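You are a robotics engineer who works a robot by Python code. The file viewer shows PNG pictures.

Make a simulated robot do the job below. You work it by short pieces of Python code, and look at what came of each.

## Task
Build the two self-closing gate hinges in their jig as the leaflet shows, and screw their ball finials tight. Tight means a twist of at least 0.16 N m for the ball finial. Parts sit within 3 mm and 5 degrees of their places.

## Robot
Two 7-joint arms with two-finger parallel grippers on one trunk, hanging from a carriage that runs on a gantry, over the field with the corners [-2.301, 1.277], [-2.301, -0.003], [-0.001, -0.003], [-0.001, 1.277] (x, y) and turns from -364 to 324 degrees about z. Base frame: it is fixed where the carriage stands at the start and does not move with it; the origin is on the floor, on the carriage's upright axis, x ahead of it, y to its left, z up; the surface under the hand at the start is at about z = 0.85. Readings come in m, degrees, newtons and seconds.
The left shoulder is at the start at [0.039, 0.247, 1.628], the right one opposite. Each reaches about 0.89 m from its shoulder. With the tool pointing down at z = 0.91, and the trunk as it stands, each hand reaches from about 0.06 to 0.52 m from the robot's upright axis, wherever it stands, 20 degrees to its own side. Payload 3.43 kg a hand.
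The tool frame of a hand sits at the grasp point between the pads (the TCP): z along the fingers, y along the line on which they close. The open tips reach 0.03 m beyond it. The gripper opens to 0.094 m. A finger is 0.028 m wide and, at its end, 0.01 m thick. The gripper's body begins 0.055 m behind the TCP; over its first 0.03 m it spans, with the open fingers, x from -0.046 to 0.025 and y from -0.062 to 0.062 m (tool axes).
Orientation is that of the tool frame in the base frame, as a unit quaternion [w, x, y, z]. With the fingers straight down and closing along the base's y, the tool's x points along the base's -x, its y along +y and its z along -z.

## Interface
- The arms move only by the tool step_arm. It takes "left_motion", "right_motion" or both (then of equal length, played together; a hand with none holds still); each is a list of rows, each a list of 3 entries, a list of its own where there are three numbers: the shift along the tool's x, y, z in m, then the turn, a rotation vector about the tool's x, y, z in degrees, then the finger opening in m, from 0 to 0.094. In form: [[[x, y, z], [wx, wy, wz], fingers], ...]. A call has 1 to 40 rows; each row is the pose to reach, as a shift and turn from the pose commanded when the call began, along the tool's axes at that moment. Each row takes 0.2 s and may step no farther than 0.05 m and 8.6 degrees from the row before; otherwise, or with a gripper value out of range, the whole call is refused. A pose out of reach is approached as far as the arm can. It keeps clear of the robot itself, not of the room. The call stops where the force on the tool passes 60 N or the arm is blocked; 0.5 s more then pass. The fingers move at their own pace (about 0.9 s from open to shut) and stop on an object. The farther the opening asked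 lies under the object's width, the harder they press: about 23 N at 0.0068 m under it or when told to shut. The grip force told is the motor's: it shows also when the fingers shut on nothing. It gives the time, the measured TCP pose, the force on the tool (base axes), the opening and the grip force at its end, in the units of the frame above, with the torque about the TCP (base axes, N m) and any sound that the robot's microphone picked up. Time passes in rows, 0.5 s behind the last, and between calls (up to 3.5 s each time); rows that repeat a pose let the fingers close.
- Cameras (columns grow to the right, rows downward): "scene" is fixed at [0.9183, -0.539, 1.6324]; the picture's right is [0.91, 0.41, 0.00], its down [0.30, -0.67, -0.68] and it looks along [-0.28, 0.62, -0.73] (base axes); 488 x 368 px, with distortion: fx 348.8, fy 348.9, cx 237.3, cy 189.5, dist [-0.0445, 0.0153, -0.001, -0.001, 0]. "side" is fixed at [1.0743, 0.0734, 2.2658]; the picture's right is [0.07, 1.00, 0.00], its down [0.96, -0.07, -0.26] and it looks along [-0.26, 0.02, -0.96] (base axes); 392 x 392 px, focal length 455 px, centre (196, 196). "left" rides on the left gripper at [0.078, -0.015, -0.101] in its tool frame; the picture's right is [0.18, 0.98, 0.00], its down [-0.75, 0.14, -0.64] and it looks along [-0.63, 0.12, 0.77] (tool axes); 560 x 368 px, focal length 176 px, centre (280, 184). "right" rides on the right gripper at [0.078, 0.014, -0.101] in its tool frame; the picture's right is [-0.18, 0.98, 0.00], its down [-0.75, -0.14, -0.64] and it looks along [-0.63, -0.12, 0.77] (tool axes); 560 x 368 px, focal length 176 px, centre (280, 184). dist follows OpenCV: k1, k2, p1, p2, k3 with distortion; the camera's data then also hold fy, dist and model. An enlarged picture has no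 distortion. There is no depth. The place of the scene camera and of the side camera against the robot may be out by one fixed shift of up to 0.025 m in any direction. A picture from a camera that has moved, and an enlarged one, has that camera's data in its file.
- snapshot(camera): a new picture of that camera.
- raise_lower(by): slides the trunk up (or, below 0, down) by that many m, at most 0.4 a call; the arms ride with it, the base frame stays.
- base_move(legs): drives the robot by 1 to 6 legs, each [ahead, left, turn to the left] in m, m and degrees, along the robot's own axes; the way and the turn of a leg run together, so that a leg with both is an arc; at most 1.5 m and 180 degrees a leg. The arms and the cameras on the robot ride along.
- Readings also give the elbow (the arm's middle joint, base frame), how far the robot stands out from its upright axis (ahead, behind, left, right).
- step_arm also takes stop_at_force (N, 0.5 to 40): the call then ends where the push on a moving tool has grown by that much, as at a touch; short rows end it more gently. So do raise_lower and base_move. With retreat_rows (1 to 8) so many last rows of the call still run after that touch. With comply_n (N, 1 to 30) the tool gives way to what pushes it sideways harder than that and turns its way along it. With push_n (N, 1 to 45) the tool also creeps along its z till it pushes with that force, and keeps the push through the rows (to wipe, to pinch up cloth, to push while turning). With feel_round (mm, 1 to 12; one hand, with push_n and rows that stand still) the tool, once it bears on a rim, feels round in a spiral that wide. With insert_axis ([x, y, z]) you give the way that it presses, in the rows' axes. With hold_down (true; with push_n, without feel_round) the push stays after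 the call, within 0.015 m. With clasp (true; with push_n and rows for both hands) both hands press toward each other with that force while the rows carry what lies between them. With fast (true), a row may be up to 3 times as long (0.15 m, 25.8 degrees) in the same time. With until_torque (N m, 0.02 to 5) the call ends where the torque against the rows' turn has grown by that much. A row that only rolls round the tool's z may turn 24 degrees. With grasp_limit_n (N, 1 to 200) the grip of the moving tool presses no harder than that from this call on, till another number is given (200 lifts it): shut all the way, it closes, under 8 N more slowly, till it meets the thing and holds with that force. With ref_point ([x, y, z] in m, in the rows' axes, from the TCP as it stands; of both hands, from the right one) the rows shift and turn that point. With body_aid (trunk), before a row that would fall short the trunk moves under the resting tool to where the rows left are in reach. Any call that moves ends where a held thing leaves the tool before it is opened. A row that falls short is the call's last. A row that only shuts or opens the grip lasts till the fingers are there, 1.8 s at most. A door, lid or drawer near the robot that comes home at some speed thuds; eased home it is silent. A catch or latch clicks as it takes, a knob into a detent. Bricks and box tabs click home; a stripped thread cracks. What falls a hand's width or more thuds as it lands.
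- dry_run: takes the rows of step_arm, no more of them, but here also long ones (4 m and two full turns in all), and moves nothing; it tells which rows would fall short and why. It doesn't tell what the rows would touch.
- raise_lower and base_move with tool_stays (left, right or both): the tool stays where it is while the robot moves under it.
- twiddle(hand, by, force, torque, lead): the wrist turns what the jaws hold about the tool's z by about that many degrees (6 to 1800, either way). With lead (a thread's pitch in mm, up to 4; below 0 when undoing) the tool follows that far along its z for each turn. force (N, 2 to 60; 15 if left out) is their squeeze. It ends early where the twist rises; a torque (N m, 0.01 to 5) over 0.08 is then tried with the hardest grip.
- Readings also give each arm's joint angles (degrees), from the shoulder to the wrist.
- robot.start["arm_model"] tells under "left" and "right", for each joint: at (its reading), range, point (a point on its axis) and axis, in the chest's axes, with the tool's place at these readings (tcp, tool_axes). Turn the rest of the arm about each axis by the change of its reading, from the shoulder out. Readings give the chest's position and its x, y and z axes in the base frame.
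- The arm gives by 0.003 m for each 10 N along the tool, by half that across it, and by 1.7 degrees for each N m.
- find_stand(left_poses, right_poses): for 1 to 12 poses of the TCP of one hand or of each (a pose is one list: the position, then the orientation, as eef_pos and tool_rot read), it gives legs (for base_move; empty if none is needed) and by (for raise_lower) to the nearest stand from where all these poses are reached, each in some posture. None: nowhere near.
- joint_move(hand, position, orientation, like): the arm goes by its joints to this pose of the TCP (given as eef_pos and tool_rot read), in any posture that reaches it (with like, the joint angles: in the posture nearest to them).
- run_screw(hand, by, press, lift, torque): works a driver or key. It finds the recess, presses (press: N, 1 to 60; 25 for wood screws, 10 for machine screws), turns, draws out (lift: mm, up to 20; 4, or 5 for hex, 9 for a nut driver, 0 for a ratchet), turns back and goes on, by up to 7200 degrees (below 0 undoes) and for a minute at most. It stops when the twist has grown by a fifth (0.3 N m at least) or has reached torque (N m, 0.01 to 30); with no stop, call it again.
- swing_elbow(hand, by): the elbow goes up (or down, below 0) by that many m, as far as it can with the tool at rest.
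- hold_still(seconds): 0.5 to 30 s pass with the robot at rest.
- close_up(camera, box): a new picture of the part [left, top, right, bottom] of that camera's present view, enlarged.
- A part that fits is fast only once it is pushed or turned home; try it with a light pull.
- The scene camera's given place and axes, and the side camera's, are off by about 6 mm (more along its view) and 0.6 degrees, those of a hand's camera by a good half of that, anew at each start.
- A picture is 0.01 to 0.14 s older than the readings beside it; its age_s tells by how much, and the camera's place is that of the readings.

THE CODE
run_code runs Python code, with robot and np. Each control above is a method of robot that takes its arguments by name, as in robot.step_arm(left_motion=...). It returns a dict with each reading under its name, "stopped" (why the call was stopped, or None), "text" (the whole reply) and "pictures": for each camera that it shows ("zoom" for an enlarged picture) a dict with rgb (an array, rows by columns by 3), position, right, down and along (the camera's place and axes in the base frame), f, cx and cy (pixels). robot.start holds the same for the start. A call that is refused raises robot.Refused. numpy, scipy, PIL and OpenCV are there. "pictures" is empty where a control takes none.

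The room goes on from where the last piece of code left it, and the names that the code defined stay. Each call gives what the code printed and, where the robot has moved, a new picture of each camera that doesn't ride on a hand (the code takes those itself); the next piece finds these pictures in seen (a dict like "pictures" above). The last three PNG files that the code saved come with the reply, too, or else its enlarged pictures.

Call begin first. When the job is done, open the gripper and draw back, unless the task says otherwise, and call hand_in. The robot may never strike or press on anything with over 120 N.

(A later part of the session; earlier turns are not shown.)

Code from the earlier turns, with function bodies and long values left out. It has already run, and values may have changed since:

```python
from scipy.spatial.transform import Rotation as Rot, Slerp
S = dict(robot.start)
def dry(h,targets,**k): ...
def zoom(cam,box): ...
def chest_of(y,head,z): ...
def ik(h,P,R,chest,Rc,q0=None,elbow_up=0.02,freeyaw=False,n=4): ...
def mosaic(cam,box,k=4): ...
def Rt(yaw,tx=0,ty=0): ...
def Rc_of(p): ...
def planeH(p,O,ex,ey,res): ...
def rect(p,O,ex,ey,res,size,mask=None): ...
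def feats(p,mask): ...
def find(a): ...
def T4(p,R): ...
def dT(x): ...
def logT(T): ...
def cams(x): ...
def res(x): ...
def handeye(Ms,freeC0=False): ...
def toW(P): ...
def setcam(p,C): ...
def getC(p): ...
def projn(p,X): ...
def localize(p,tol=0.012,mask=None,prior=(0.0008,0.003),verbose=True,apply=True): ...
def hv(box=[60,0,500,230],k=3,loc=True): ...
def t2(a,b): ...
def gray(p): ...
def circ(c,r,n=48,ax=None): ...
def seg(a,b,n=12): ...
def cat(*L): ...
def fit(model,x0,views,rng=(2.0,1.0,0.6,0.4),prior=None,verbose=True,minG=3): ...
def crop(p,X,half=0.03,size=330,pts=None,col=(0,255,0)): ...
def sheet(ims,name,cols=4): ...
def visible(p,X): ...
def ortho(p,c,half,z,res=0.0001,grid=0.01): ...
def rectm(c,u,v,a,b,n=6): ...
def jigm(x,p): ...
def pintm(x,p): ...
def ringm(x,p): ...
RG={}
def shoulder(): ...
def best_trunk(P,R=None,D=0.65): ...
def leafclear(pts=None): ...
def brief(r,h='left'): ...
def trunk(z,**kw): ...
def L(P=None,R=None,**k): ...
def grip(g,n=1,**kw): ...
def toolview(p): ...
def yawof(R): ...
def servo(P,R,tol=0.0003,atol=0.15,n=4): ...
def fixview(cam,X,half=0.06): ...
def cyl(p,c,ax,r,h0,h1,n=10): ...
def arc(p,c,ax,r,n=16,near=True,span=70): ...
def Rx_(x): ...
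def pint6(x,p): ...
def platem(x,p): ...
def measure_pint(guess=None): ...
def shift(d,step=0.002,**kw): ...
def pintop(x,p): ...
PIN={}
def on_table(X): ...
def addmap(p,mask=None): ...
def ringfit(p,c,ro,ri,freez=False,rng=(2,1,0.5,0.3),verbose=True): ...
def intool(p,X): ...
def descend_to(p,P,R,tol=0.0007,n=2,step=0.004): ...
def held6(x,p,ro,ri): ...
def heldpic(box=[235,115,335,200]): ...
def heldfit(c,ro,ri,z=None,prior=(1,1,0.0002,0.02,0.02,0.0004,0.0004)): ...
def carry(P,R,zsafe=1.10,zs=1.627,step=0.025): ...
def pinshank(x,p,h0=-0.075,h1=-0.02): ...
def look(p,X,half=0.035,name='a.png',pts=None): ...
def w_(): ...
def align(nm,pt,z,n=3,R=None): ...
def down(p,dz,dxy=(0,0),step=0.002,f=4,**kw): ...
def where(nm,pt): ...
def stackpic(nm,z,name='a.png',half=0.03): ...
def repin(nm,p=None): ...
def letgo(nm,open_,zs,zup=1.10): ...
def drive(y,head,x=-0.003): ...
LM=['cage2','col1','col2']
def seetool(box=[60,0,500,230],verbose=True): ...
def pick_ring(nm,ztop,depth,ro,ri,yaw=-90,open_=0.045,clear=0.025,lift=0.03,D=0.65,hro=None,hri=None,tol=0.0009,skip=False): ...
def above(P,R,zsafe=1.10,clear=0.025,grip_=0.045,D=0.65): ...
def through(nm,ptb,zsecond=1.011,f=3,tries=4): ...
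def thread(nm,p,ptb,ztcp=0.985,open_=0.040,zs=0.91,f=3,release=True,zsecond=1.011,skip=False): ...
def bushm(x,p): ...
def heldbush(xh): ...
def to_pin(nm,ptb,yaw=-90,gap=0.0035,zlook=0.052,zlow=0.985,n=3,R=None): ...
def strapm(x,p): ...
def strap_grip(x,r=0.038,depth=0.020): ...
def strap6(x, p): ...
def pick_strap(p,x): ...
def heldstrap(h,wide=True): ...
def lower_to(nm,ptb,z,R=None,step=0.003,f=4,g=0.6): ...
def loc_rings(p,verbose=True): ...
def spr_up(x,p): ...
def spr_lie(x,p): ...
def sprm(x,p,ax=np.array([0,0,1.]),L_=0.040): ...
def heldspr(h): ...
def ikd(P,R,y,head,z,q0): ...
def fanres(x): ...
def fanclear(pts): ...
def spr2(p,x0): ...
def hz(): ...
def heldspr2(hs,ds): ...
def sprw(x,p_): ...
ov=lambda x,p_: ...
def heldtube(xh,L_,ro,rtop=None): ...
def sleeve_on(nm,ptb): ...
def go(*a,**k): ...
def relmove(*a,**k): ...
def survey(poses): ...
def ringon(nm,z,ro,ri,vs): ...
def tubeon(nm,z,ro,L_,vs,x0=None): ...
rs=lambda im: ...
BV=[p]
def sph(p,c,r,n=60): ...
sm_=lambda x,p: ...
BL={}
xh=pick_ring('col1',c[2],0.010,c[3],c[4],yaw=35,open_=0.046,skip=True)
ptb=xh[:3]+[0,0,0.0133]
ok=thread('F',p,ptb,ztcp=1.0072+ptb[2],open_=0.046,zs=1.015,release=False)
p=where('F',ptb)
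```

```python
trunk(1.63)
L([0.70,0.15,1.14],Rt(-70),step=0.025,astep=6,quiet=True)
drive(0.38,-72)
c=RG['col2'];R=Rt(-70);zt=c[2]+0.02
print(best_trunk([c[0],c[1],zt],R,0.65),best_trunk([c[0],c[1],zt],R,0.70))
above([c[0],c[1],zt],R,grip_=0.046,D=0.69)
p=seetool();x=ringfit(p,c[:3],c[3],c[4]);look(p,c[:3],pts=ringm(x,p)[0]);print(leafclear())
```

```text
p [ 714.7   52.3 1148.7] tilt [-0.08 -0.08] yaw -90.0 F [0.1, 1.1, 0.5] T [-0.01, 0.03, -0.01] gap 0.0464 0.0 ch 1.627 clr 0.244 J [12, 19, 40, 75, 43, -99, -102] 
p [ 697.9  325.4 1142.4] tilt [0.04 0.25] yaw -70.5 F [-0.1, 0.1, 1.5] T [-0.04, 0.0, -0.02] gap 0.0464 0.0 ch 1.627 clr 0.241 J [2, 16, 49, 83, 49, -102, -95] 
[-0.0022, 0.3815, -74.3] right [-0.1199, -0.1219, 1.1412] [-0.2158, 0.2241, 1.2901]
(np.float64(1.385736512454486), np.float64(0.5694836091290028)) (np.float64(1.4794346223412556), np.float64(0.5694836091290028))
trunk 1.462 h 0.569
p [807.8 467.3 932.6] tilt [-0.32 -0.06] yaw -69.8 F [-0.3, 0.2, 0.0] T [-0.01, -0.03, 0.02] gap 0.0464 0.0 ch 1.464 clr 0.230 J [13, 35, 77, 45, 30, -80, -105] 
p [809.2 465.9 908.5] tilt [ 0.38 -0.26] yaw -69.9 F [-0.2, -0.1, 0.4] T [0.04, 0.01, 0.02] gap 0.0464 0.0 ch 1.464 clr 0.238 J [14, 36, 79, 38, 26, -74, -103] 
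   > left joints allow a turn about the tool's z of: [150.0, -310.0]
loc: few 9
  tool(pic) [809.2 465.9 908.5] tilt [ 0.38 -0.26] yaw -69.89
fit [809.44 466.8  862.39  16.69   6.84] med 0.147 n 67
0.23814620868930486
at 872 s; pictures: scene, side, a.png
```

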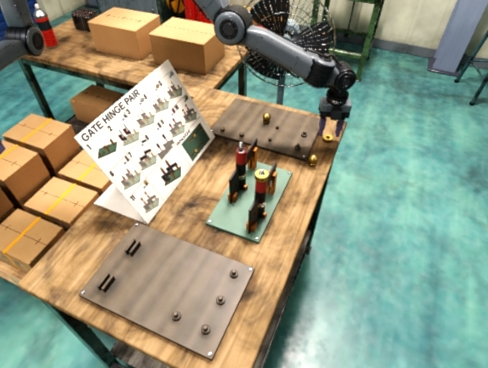

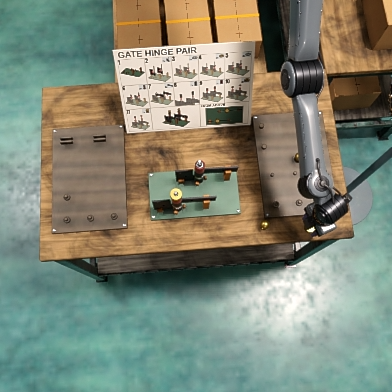

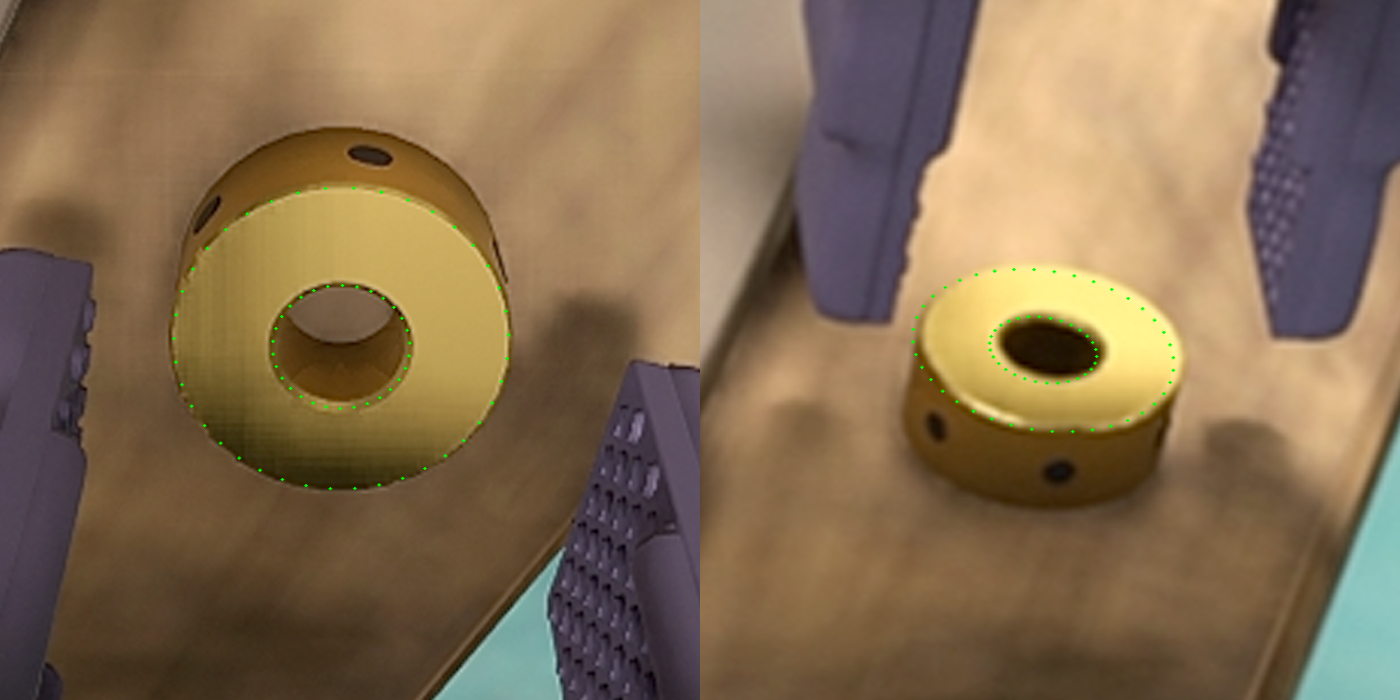

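```python
c=RG['col2'];R=Rt(-70)
Tg=T4([x[0],x[1],c[2]+0.0205+0.0007],R)
r=relmove(p['T'],Tg,step=0.004,stop_at_force=4);assert not r['stopped']
for i in range(3):
    p=seetool(verbose=False);x=fit(ringm,[*x[:3],c[3],c[4]],[p],rng=(2,1,0.5,0.3),prior=[1,1,0.002,1e-6,1e-6]);h=intool(p,x);print('in tool',h*1000,p.get('loc'),np.degrees(p['T'][:2,2]))
    if np.abs(h[:2]).max()<0.0009 or i==2: break
    Tg=p['T'].copy();Tg[:2,3]+=0.8*(x[:2]-Tg[:2,3]);relmove(p['T'],Tg,hold=1,quiet=True)
sheet([crop(p,x[:3],0.03,600,ringm(x,p)[0])],'a.png')
```

```text
p [809.1 467.6 882.6] tilt [0.16 0.03] yaw -70.4 F [0.2, 1.2, -0.5] T [-0.02, 0.0, 0.01] gap 0.0464 0.0 ch 1.464 clr 0.257 J [14, 40, 81, 27, 22, -67, -99] 
   > left joints allow a turn about the tool's z of: [130.0, -290.0]
fit [808.22 467.47 864.01  16.69   6.84] med 0.081 n 69
in tool [ 0.1851 -0.919  18.5836] None [0.1597 0.0276]
fit [809.15 468.23 865.06  16.69   6.84] med 0.089 n 67
in tool [ 0.6183  0.1877 18.7413] None [ 0.2534 -0.0384]
at 875 s; pictures: scene, side, a.png
```

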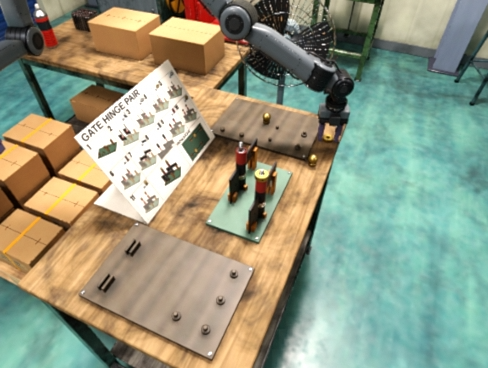

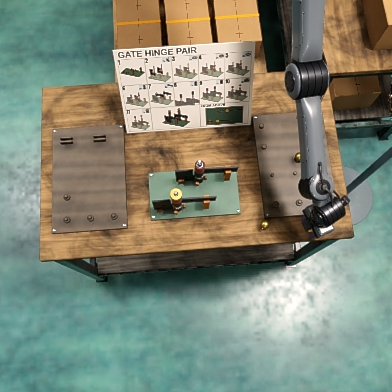

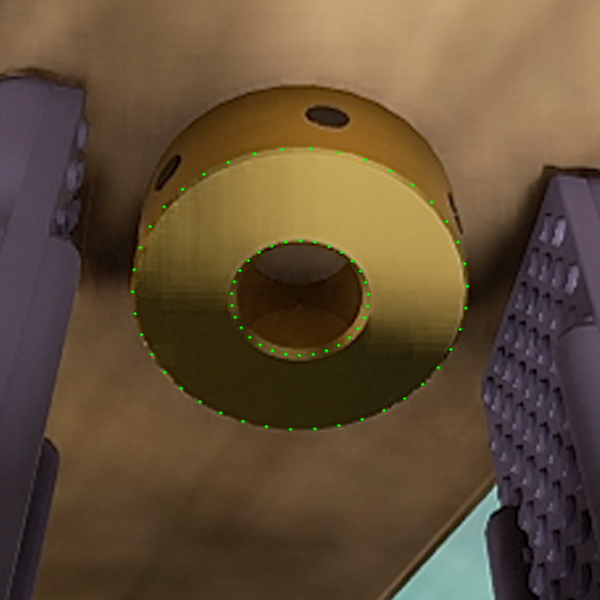

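```python
xh1=xh.copy()
grip(0.0,2)
p=seetool(verbose=False);x=fit(ringm,[x[0],x[1],c[2]+0.0007,0.01688,0.0072],[p],rng=(2,1,0.5,0.3),prior=[1,1,1e-6,1e-6,1e-6]);h=intool(p,x);print(h*1000)
ims=[crop(p,x[:3],0.03,600,ringm(x,p)[0])]
shift([0,0,0.03],step=0.003,hold=1)
xh,im=heldfit(h,0.01688,0.00724,prior=(1,1,0.001,0.02,0.02,0.00003,0.00003));sheet(ims+[im],'b.png')
```

```text
p [809.2 467.7 883.7] tilt [0.17 0.44] yaw -70.3 F [0.5, -0.2, 0.3] T [-0.04, 0.03, 0.01] gap 0.0317 22.8 ch 1.464 clr 0.256 J [14, 40, 80, 28, 22, -67, -99] 
   > left_mean force: [-0.14, 0.09, 0.12]
   > left joints allow a turn about the tool's z of: [130.0, -290.0]
fit [810.04 466.79 863.09  16.88   7.2 ] med 0.048 n 65
[-1.271   0.372  20.6086]
p [808.6 467.4 912.6] tilt [0.17 0.44] yaw -70.3 F [0.0, -0.9, -0.7] T [-0.02, -0.02, -0.01] gap 0.0317 22.7 ch 1.464 clr 0.236 J [13, 36, 78, 39, 26, -75, -102] 
   > left joints allow a turn about the tool's z of: [160.0, -310.0]
held [-1.73  0.49 21.39] tilt [0. 0.] r [16.88  7.3 ]
at 878 s; pictures: scene, side, b.png
```

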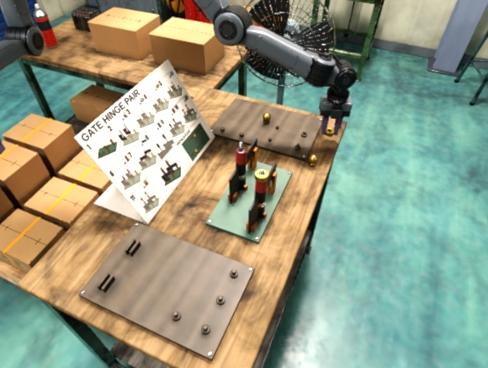

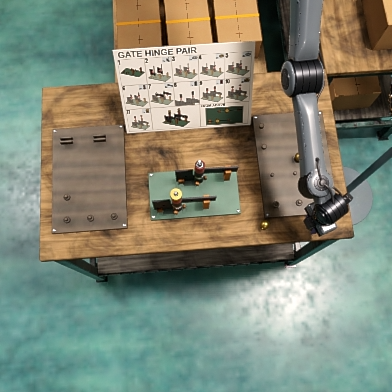

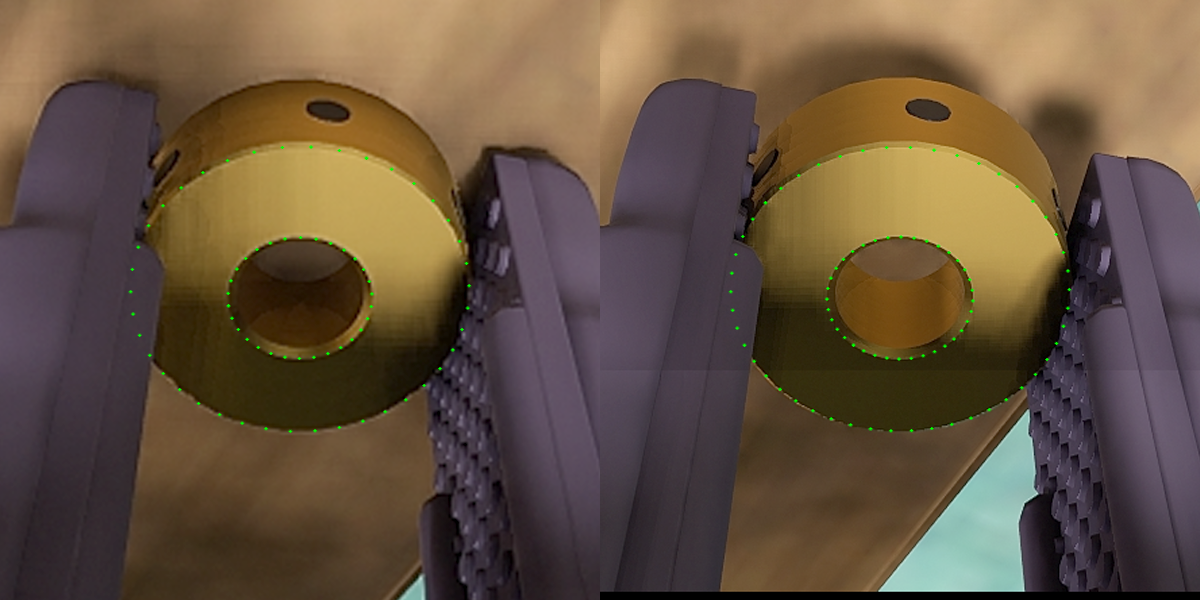

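```python
ptb=xh[:3]+[0,0,0.0133]
trunk(1.63)
L([0.68,0.42,1.13],Rt(-80),step=0.025,astep=6,quiet=True)
drive(0.20,-72)
p=to_pin('N',ptb,yaw=-90)
look(p,p['w']);print(leafclear())
```

```text
p [ 808.   467.1 1075.2] tilt [0.1  0.35] yaw -70.3 F [0.2, 0.0, -0.8] T [0.01, -0.05, -0.02] gap 0.0317 23.1 ch 1.625 clr 0.347 J [14, 36, 78, 39, 29, -76, -105] 
p [ 684.9  236.7 1132.4] tilt [-0.29 -0.35] yaw -80.0 F [0.1, -0.3, -0.8] T [0.01, 0.0, 0.0] gap 0.0317 23.1 ch 1.625 clr 0.201 J [-2, 11, 64, 89, 39, -101, -109] 
[0.0018, 0.2, -74.0] right [-0.1171, -0.3035, 1.139] [-0.2132, 0.0429, 1.2866]
p [ 623.8  129.1 1121. ] tilt [ 0.4  -0.24] yaw -90.2 F [-0.3, 0.1, -0.6] T [0.02, 0.04, 0.03] gap 0.0317 22.6 ch 1.625 clr 0.184 J [-4, 4, 48, 98, 38, -100, -102] 
   > left joints allow a turn about the tool's z of: [150.0, -70.0]
  pin N moved [-0.04 -0.02  0.  ] True
  align err [ 0.01 -2.43 -0.82] [-0.17 -0.05  0.1 ] True
  align err [-1.15 -0.04  0.29] [-0.17 -0.02  0.09] True
  align err [-0.23  0.45  0.56] [-0.16 -0.04  0.1 ] True
  align err [-0.19  0.33  0.62] [-0.16 -0.05  0.1 ] True
0.181683391590076
at 890 s; pictures: scene, side, c.png, a.png
```

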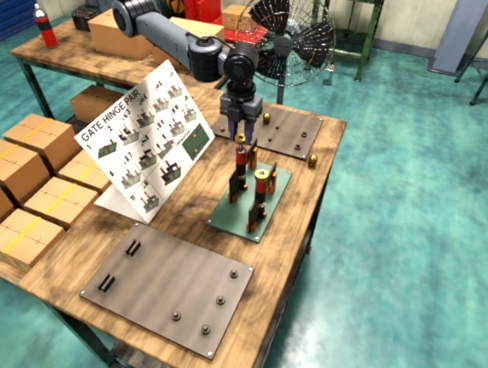

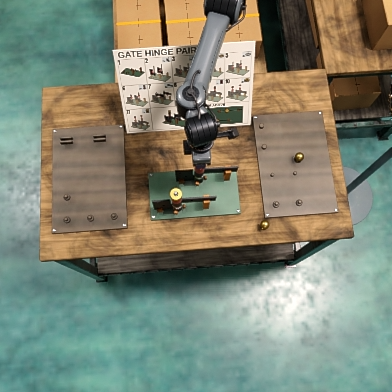

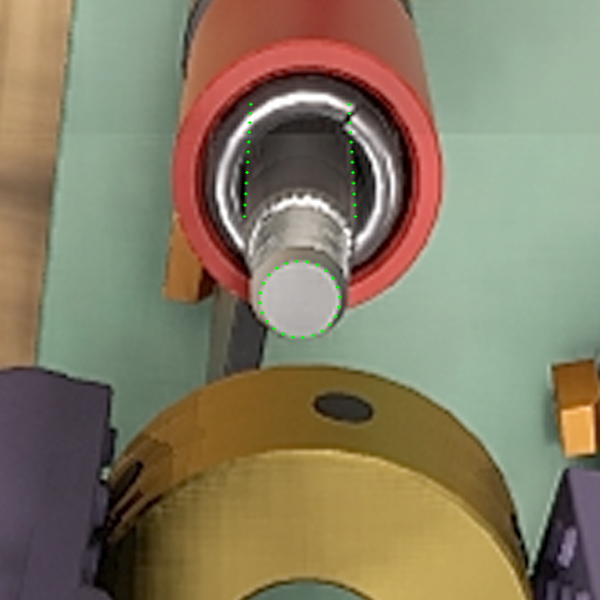

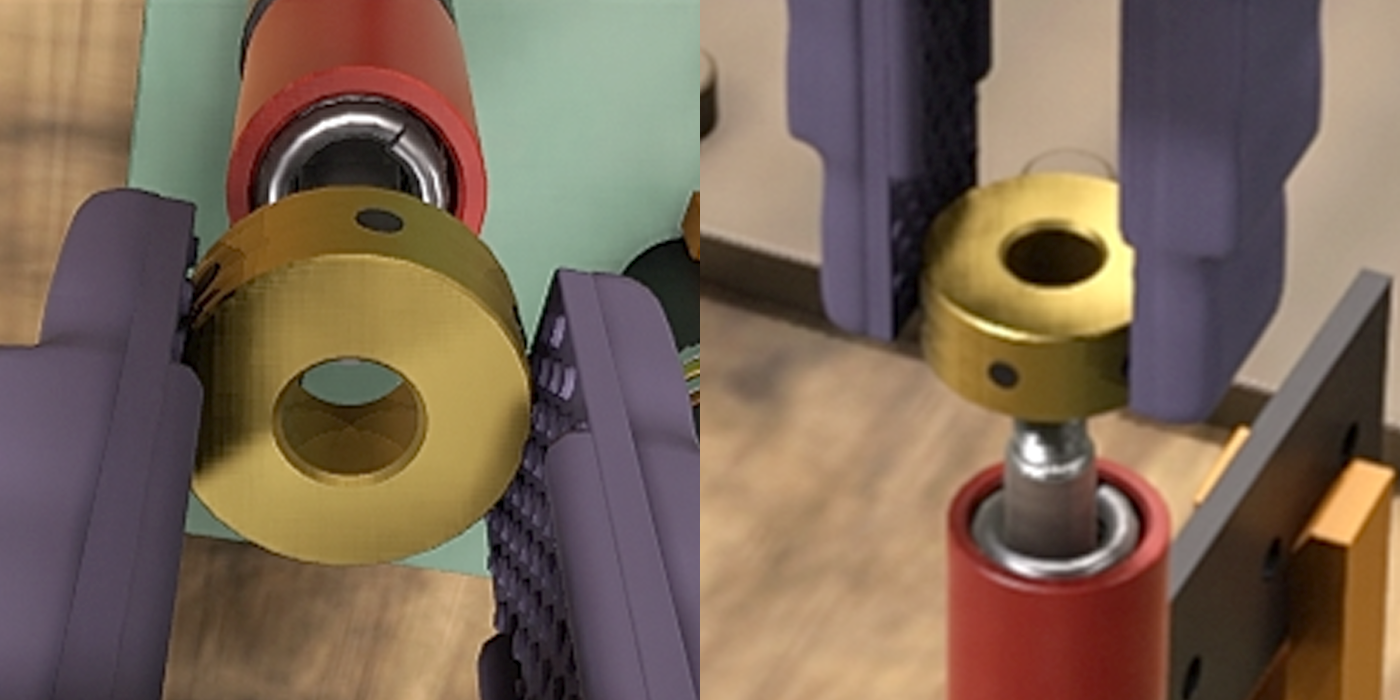

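```python
ok=thread('N',p,ptb,ztcp=1.0085+ptb[2],open_=0.046,zs=1.015,release=False)
print(ok)
if ok:
    p=where('N',ptb);e=PIN['N'][:2]-p['w'][:2]
    r=down(p,p['w'][2]-1.0045,e*0.5,step=0.0006,f=2.5)
    p=where('N',ptb)
    if p['w'][2]<1.009: letgo('N',0.046,1.015,zup=1.11)
```

```text
p [ 624.6  128.7 1059. ] tilt [0.08 0.24] yaw -90.1 F [0.5, 0.6, -1.6] T [0.03, -0.01, -0.02] gap 0.0316 22.7 ch 1.625 clr 0.181 J [1, 1, 54, 88, 35, -89, -105] 
   > left joints allow a turn about the tool's z of: [230.0, -360.0]
  part at [0.29 0.43] z 1024.2 tcp z 1058.9 True
p [ 623.2  128.9 1046.9] tilt [-0.41  0.08] yaw -90.2 F [1.3, 0.6, 0.2] T [-0.02, -0.05, 0.0] gap 0.0316 23.1 ch 1.625 clr 0.180 J [3, 0, 55, 85, 34, -87, -105] 
   > left joints allow a turn about the tool's z of: [230.0, -360.0]
  part at [-0.81 -1.03] z 1012.0 tcp z 1046.7 True
p [ 622.9  127.9 1042. ] tilt [-0.41 -0.08] yaw -90.2 F [0.9, -0.3, -1.2] T [-0.03, -0.06, 0.01] gap 0.0316 22.9 ch 1.625 clr 0.180 J [3, 0, 56, 84, 33, -86, -105] 
   > left joints allow a turn about the tool's z of: [230.0, -360.0]
  part at [-0.87 -0.48] z 1007.3 tcp z 1041.9 True
True
  part at [-0.84 -0.48] z 1007.3 tcp z 1041.9 True
p [ 623.5  128.2 1042.8] tilt [-0.41 -0.08] yaw -90.2 F [0.8, -0.8, -0.4] T [-0.03, -0.01, -0.02] gap 0.0316 23.1 ch 1.625 clr 0.180 J [3, 0, 56, 84, 33, -86, -105] | STOP stopped in row 4 (left hand): the force on the tool changed by as much as was asked; the commanded pose now lies on the row's line, as far along as the tool got
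   > left joints allow a turn about the tool's z of: [230.0, -360.0]
   > stopped in row 4 (left hand): the force on the tool changed by as much as was asked; the commanded pose now lies on the row's line, as far along as the tool got
  part at [-0.34  0.17] z 1007.2 tcp z 1041.9 True
p [ 622.7  127.8 1042.1] tilt [-0.41 -0.08] yaw -90.2 F [0.1, -1.0, -0.7] T [0.02, 0.01, 0.01] gap 0.0457 0.0 ch 1.625 clr 0.180 J [3, 0, 56, 84, 33, -86, -105] 
   > left_mean force: [0.1, -0.25, 0.05]
   > left joints allow a turn about the tool's z of: [230.0, -360.0]
p [ 624.4  127.4 1111.3] tilt [-0.32  0.  ] yaw -90.2 F [0.0, 0.0, -1.3] T [-0.01, 0.01, 0.03] gap 0.0457 0.0 ch 1.625 clr 0.183 J [-3, 4, 49, 96, 35, -98, -100] 
   > left joints allow a turn about the tool's z of: [150.0, -80.0]
at 904 s; pictures: scene, side, a.png
```

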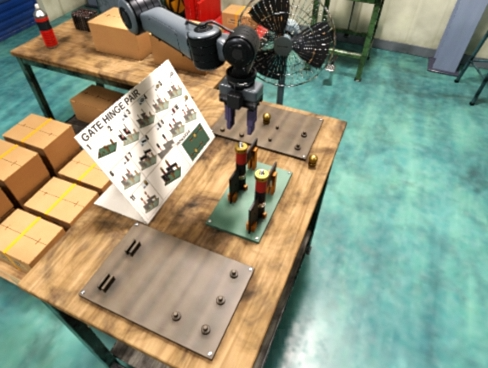

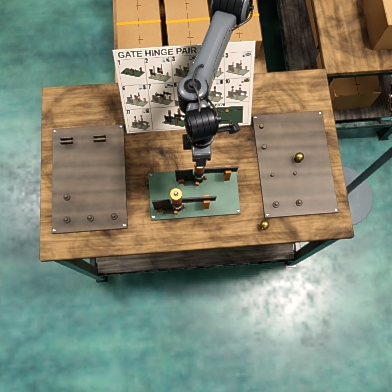

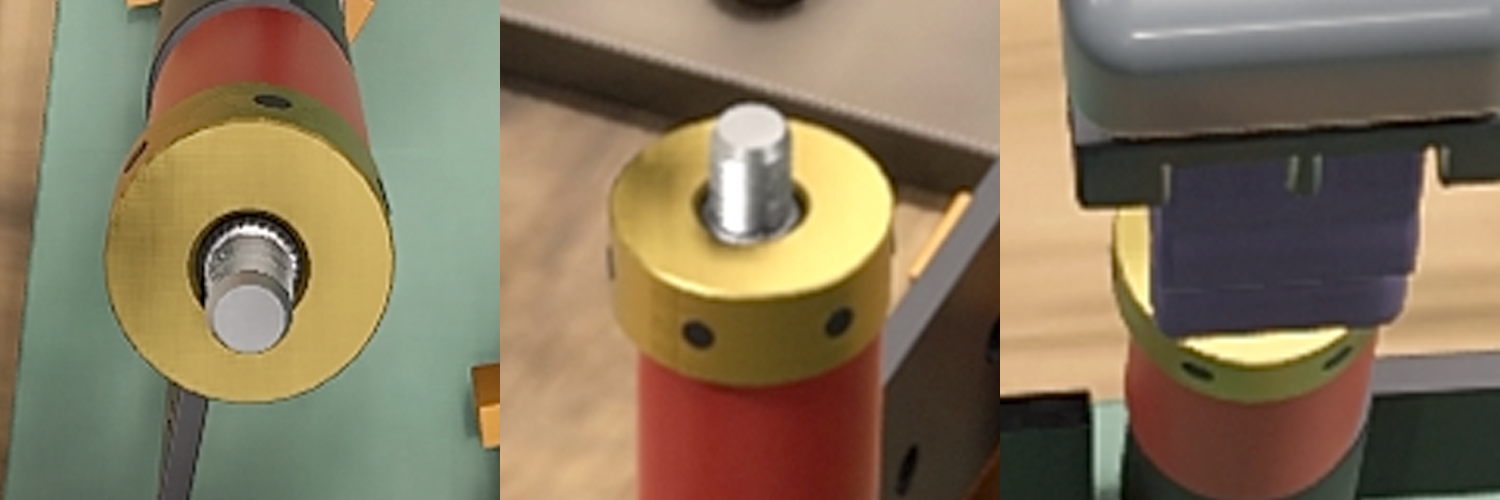

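```python
CV=survey([([0.665,0.11,1.115],Rt(-90)),([0.69,0.09,1.115],Rt(-20))])
COL={}
ims=[]
for nm in 'NF':
    vv=[p for p in CV if visible(p,[*PIN[nm][:2],1.02])]+[fixview('scene',[*PIN[nm][:2],1.02])]
    x=fit(lambda x,p:circ(x[:3],x[3],60),[*PIN[nm][:2],1.0205,0.0169],vv,rng=(1.5,1,0.5,0.3),prior=[1,1,1,0.0005]);COL[nm]=x
    print(nm,(x[:2]-PIN[nm][:2])*1000)
    ims+=[crop(p,x[:3],0.03,400,circ(x[:3],x[3],60)[0]) for p in vv]
sheet(ims,'c.png',3)
trunk(1.63)
L([0.72,0.16,1.14],Rt(-60),step=0.025,astep=6,quiet=True)
drive(0.28,-72)
b=BL['ball1'];R=Rt(-60)
print(best_trunk([b[0],b[1],b[2]+0.017],R,0.69))
above([b[0],b[1],b[2]+0.017],R,grip_=0.05,D=0.69,clear=0.04)
p=seetool();look(p,b[:3]-[0,0,0.008],pts=sph(p,b[:3],b[3])[0]);print(leafclear())
```

```text
fit [ 624.24  127.43 1021.86   16.65] med 0.061 n 160
N [-0.0554  0.4103]
fit [ 714.48   51.16 1021.38   16.82] med 0.126 n 173
F [0.3423 0.0542]
p [ 716.   237.  1139.6] tilt [0.16 0.04] yaw -60.0 F [0.9, 0.2, -0.1] T [0.0, -0.01, 0.01] gap 0.0936 0.0 ch 1.623 clr 0.223 J [4, 17, 54, 81, 42, -100, -83] 
[-0.0029, 0.2719, -74.1] right [-0.1214, -0.2272, 1.1397] [-0.2169, 0.1192, 1.288]
(np.float64(1.494588443972032), np.float64(0.5529371015780802))
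trunk 1.495 h 0.553
p [793.6 323.7 971. ] tilt [-0.16 -0.04] yaw -60.0 F [0.0, -0.2, -0.5] T [-0.06, -0.02, 0.0] gap 0.0505 0.0 ch 1.496 clr 0.202 J [13, 30, 71, 53, 30, -84, -90] 
p [795.  319.6 931.2] tilt [0.21 0.14] yaw -60.1 F [0.5, -0.3, 0.4] T [-0.03, 0.0, 0.01] gap 0.0505 0.1 ch 1.496 clr 0.215 J [15, 31, 74, 43, 26, -76, -88] 
   > left joints allow a turn about the tool's z of: [180.0, -310.0]
loc: n 16 / 21 med 0.24 d mm [ 0.39 -0.42  0.05] deg [ 0.05 -0.01  0.05]
  tool(pic) [795.46 319.31 931.21] tilt [0.23 0.19] yaw -60.05
0.21470225053680556
at 915 s; pictures: scene, side, c.png, a.png
```

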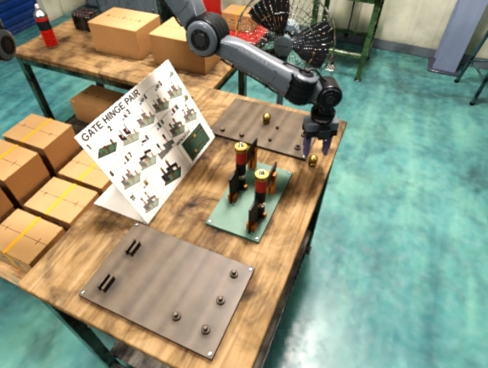

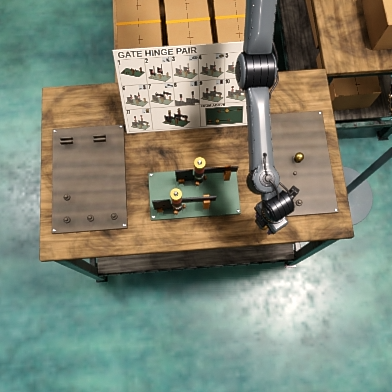

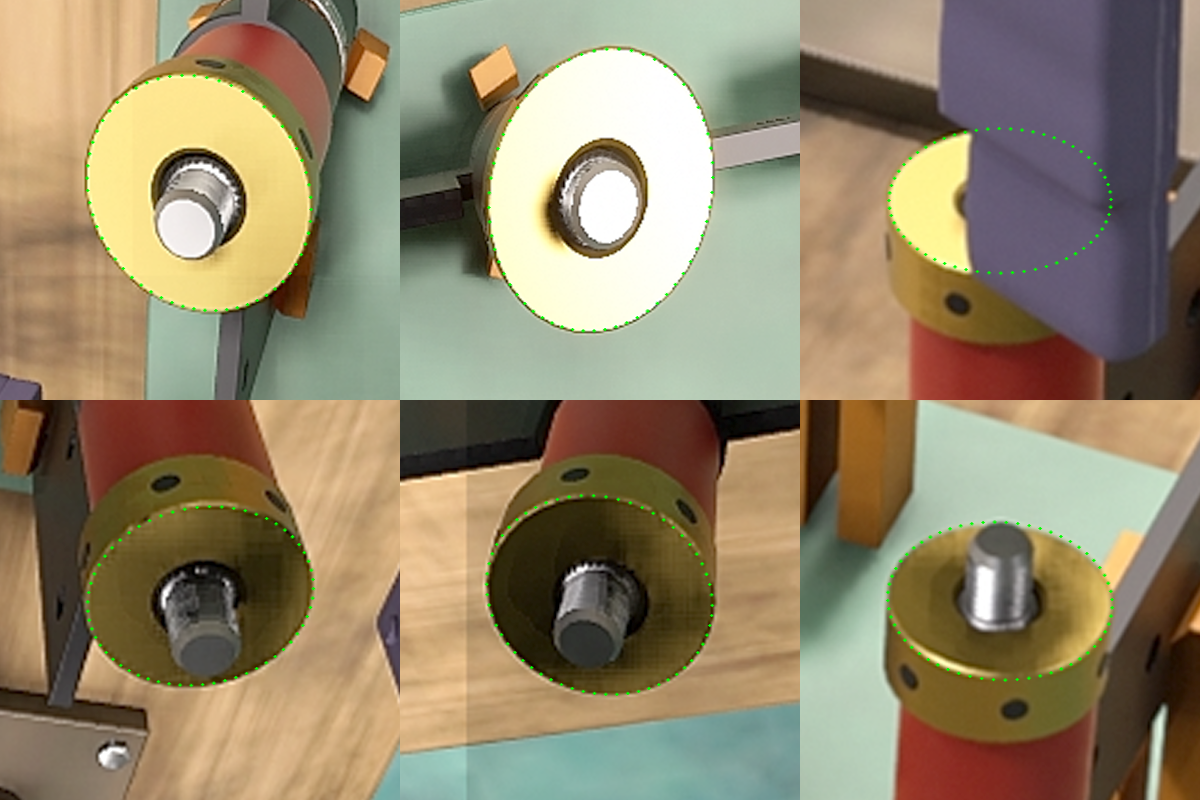

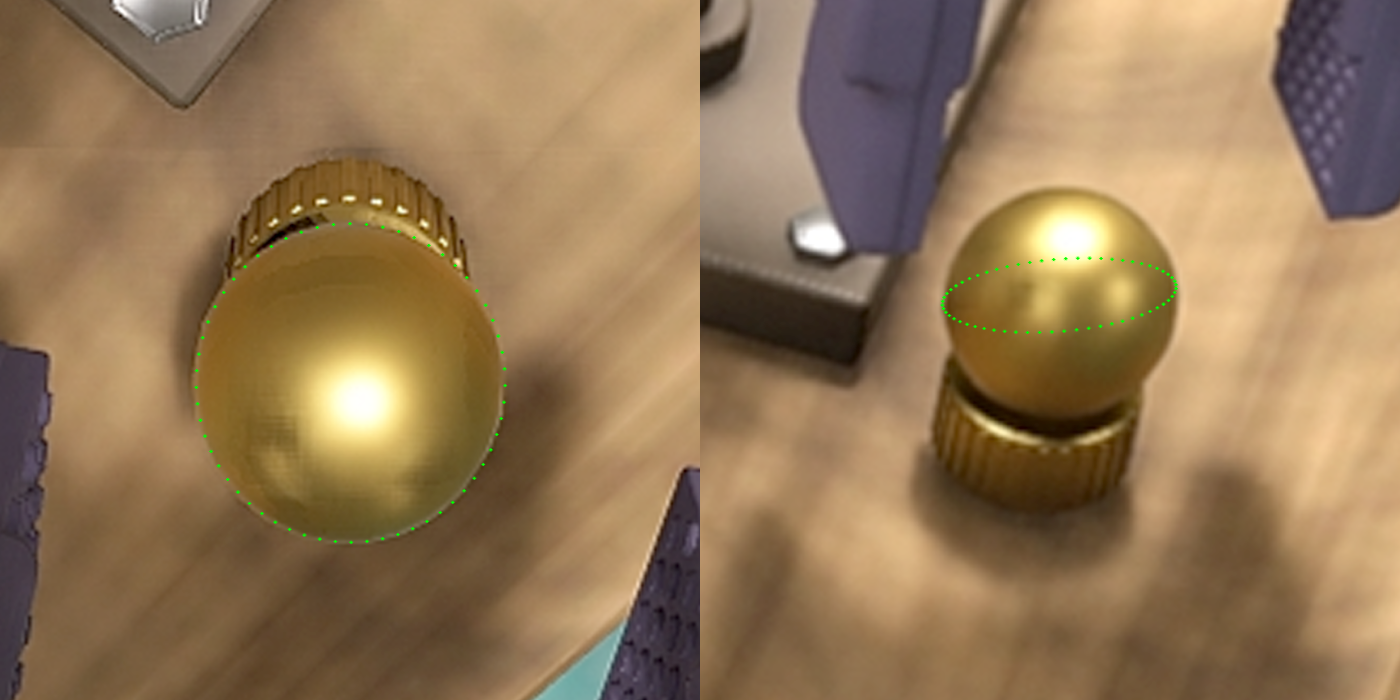

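```python
ez=np.array([0,0,1.])
def finm(c,ax,p,r,rb,hb,ht=None):
    c=np.array(c);ax=np.array(ax)
    parts=[sph(p,c,r,48),arc(p,c-ax*hb,ax,rb,40,near=True,span=62)]
    if ht: parts+=[cyl(p,c,ax,rb,-hb+0.001,-ht,8)]
    return cat(*parts)
vv=[p,BV[1],BV[2],fixview('scene',b[:3])]
m=lambda x,q:finm(x[:3],ez,q,x[3],x[4],x[5],0.016)
x=fit(m,[*b,0.0132,0.0255],vv,rng=(1.5,1,0.6,0.4))
FG=x.copy()
sheet([crop(q,x[:3]-ez*0.008,0.03,500,m(x,q)[0]) for q in vv],'a.png')
```

```text
fit [794.96 321.86 874.87  14.83  12.89  25.2 ] med 0.095 n 401
at 915 s; pictures: a.png
```

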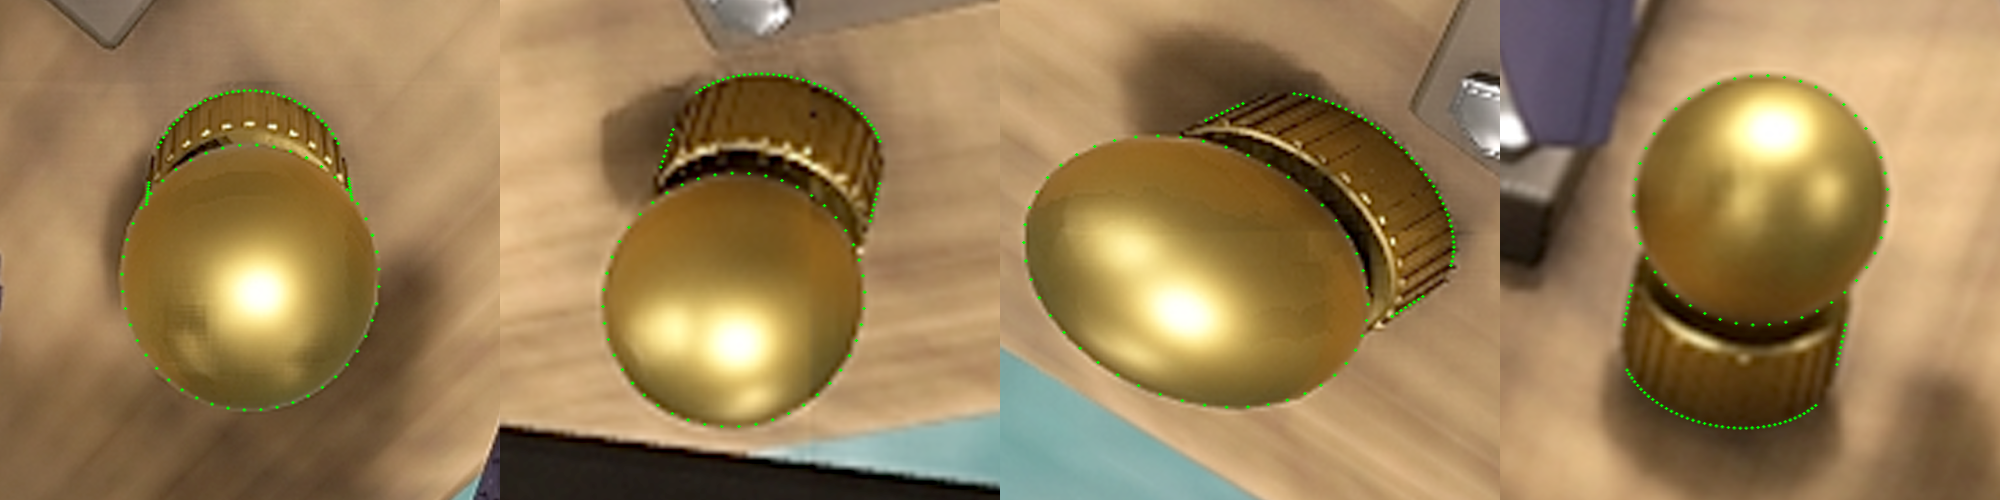

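```python
RB,RBASE,HB=FG[3],FG[4],FG[5];HBOT=0.0259
def ballfit(p,c,freez=False):
    m=lambda x,q:finm(x[:3],ez,q,RB,RBASE,HB)
    return fit(m,c[:3],[p],rng=(2,1,0.6,0.4),prior=[1,1,0.002 if freez else 1e-6],verbose=False)
def center_on_ball(c,R,zc=0.016,n=3,tol=0.0006,p=None):
    if p is None: p=seetool(verbose=False)
    x=ballfit(p,c)
    r=relmove(p['T'],T4([x[0],x[1],c[2]+zc],R),step=0.004,stop_at_force=4);assert not r['stopped']
    for i in range(n+1):
        p=seetool(verbose=False);x=ballfit(p,x,True);h=intool(p,x);print('in tool',(h*1000).round(2),p.get('loc'),np.degrees(p['T'][:2,2]).round(2),'z',x[2].round(4))
        if np.abs(h[:2]).max()<tol or i==n: break
        Tg=p['T'].copy();Tg[:3,3]+=p['T'][:3,:3]@np.r_[h[:2]*0.8,0];relmove(p['T'],Tg,hold=1,quiet=True)
    return p,x,h
p,x,h=center_on_ball(FG[:3],Rt(-60),p=p)
look(p,x-ez*0.008,pts=None)
```

```text
p [796.3 324.5 890.3] tilt [-0.26  0.02] yaw -60.2 F [-0.9, 0.1, 0.6] T [-0.02, 0.03, -0.02] gap 0.0505 0.0 ch 1.496 clr 0.250 J [16, 38, 77, 26, 19, -65, -83] 
   > left joints allow a turn about the tool's z of: [140.0, -270.0]
in tool [-0.86 -2.01 15.68] None [-0.26  0.02] z 0.8746
in tool [-0.92 -0.27 14.72] None [-0.26  0.02] z 0.8749
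in tool [ 0.38 -0.17 15.59] None [-0.26  0.02] z 0.8755
at 919 s; pictures: scene, side, a.png
```

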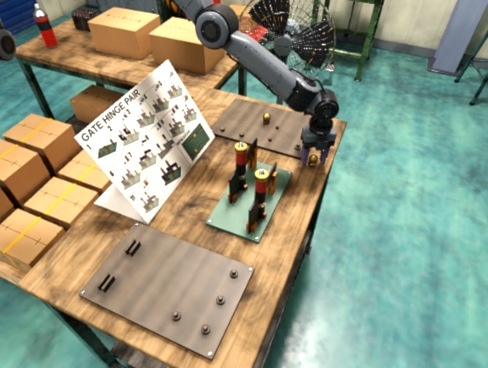

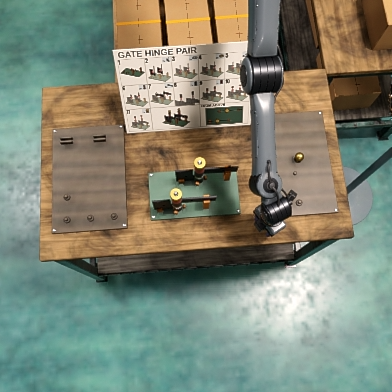

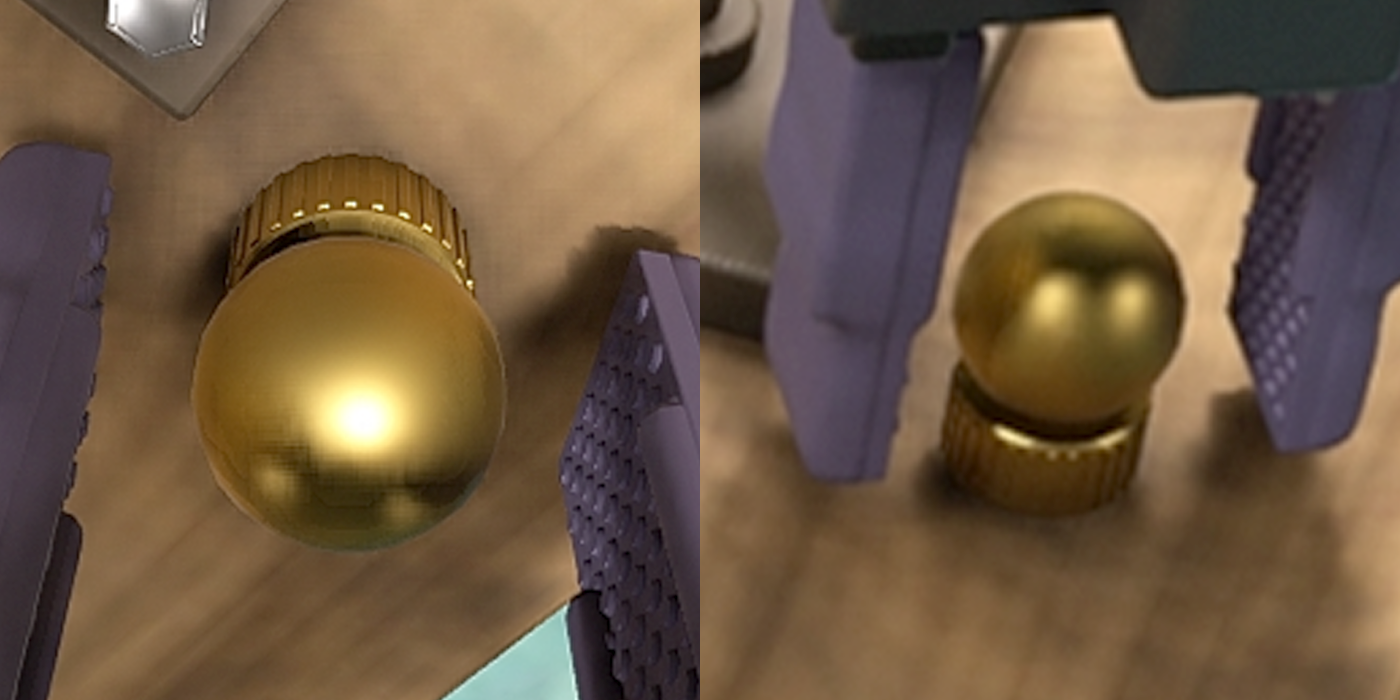

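```python
def heldball(h,z=None,ax0=(0,0)):
    if z is None: z=heldpic([230,95,345,200])
    def m(x,q):
        ax=-Rot.from_rotvec([x[3],x[4],0]).as_matrix()[:,2]   # 'up' of the finial in the tool frame
        return finm(x[:3],ax,q,RB,RBASE,HB)
    x=fit(m,[*h[:3],*ax0],[z],rng=(1.2,0.7,0.4,0.3),prior=[1,1,0.001,1,1],verbose=False)
    d=Rot.from_rotvec([x[3],x[4],0]).as_matrix()[:,2]
    print('held ball',(x[:3]*1000).round(2),'tilt',np.degrees(x[3:5]).round(2),'bottom',((x[:3]+d*HBOT)*1000).round(2))
    return x,x[:3]+d*HBOT,crop(z,x[:3]+[0,0,0.008],0.03,600,m(x,z)[0])
x0,_,im0=heldball(h)
grip(0.0,2)
x1,_,im1=heldball(x0)
shift([0,0,0.03],step=0.003,hold=3)
xb,ptb,im2=heldball(x1)
sheet([im0,im1,im2],'b.png')
```

```text
held ball [ 0.92 -0.27 14.83] tilt [-0.08 -0.66] bottom [ 0.62 -0.24 40.72]
p [794.1 321.2 891. ] tilt [-0.26  0.02] yaw -60.2 F [0.4, -0.4, 0.9] T [0.02, -0.01, -0.01] gap 0.0284 23.2 ch 1.496 clr 0.247 J [16, 37, 77, 26, 19, -65, -83] 
   > left_mean force: [0.08, -0.11, -0.01]
   > left joints allow a turn about the tool's z of: [150.0, -270.0]
held ball [ 1.13  0.12 14.31] tilt [-0.28 -0.86] bottom [ 0.73  0.24 40.2 ]
p [791.9 322.  920.2] tilt [-0.31 -0.08] yaw -60.2 F [0.7, 0.6, -0.9] T [0.01, 0.01, -0.01] gap 0.0284 23.2 ch 1.496 clr 0.219 J [15, 32, 75, 40, 24, -74, -86] 
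   > left_mean force: [0.23, 0.01, -1.52]
   > left joints allow a turn about the tool's z of: [170.0, -300.0]
held ball [ 1.02  0.19 14.46] tilt [ 0.12 -0.92] bottom [ 0.61  0.14 40.36]
at 923 s; pictures: scene, side, b.png
```

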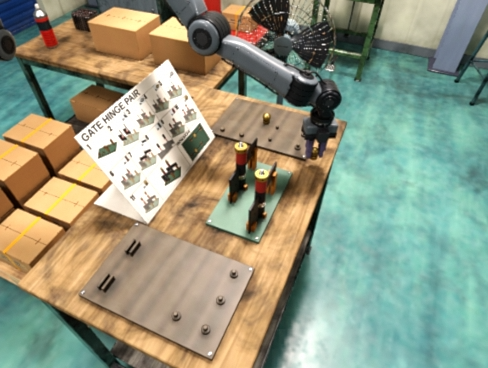

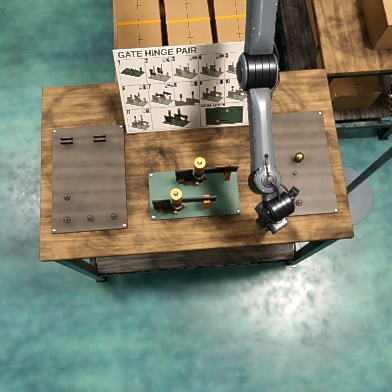

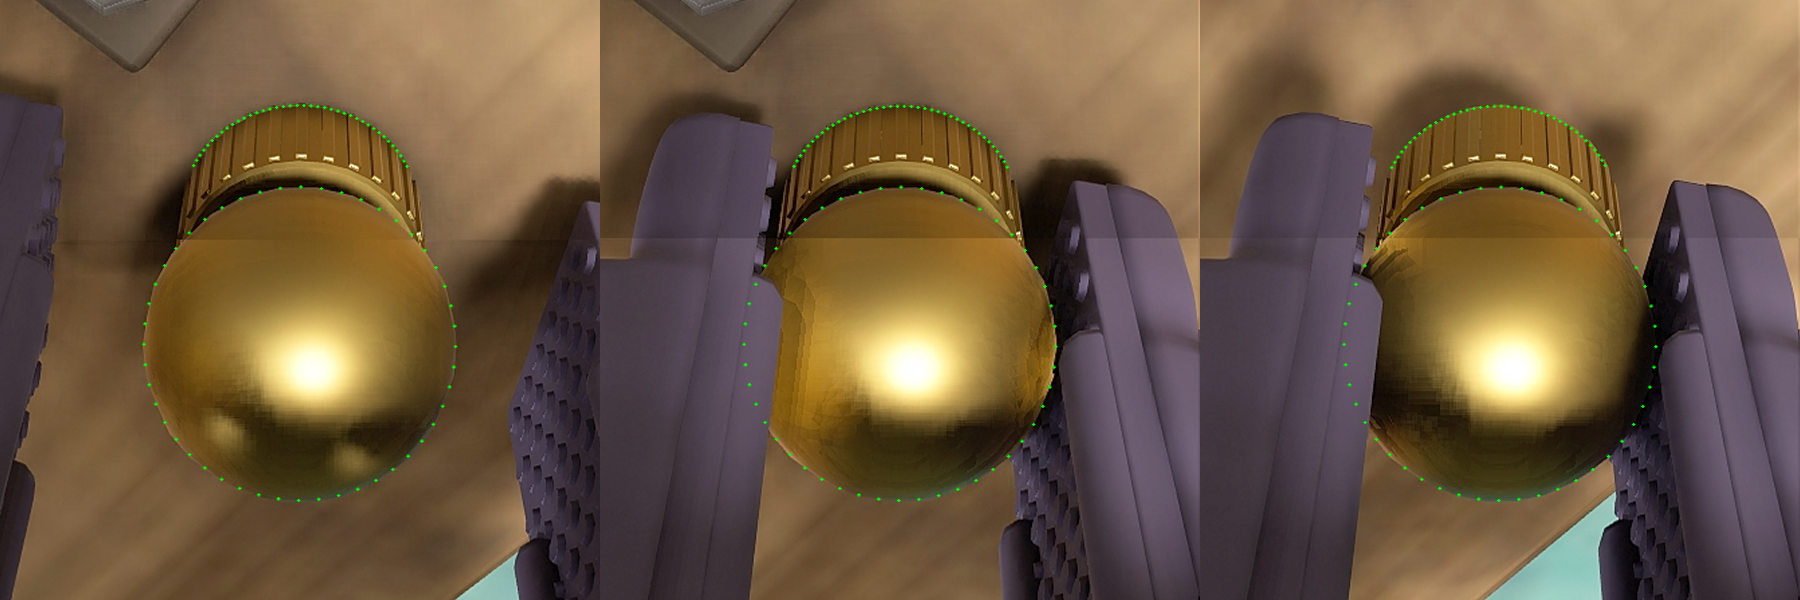

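```python
trunk(1.63)
L([0.72,0.30,1.14],Rt(-30),step=0.02,astep=5,quiet=True)
drive(0.15,-72)
for yw in (0,30,60,90):
    print(yw,dry('left',[([0.714,0.051,1.13],Rt(yw)),([0.714,0.051,1.06],Rt(yw))]),best_trunk([0.714,0.051,1.06],Rt(yw)))
xb,ptb,im2=heldball(xb)
print(S['left_joint angles'])
```

```text
p [ 793.7  323.  1051.8] tilt [-0.31 -0.08] yaw -60.2 F [0.1, 0.4, -1.3] T [-0.01, 0.01, 0.0] gap 0.0284 22.8 ch 1.625 clr 0.316 J [15, 32, 75, 40, 25, -74, -88] 
p [ 718.3  177.8 1138.7] tilt [ 0.22 -0.06] yaw -30.0 F [-0.3, -0.2, -2.2] T [0.0, -0.03, -0.01] gap 0.0284 22.6 ch 1.625 clr 0.232 J [2, 20, 59, 78, 55, -100, -71] 
[-0.0014, 0.1524, -73.8] right [-0.1228, -0.3474, 1.1419] [-0.221, 0.0014, 1.2894]
0 every row is in reach (1.627, np.float64(0.4903249767232948))
30 every row is in reach (1.627, np.float64(0.4903249767232948))
60 every row is in reach (1.627, np.float64(0.4903249767232948))
90 every row is in reach (1.627, np.float64(0.4903249767232948))
held ball [ 1.07  0.13 14.41] tilt [-0.1  -0.83] bottom [ 0.7   0.17 40.31]
[2.0, 19.7, 58.9, 78.1, 55.1, -100.2, -71.0]
at 929 s; pictures: scene, side, 2949_zoom.png, 2950_zoom.png, 2951_zoom.png
```

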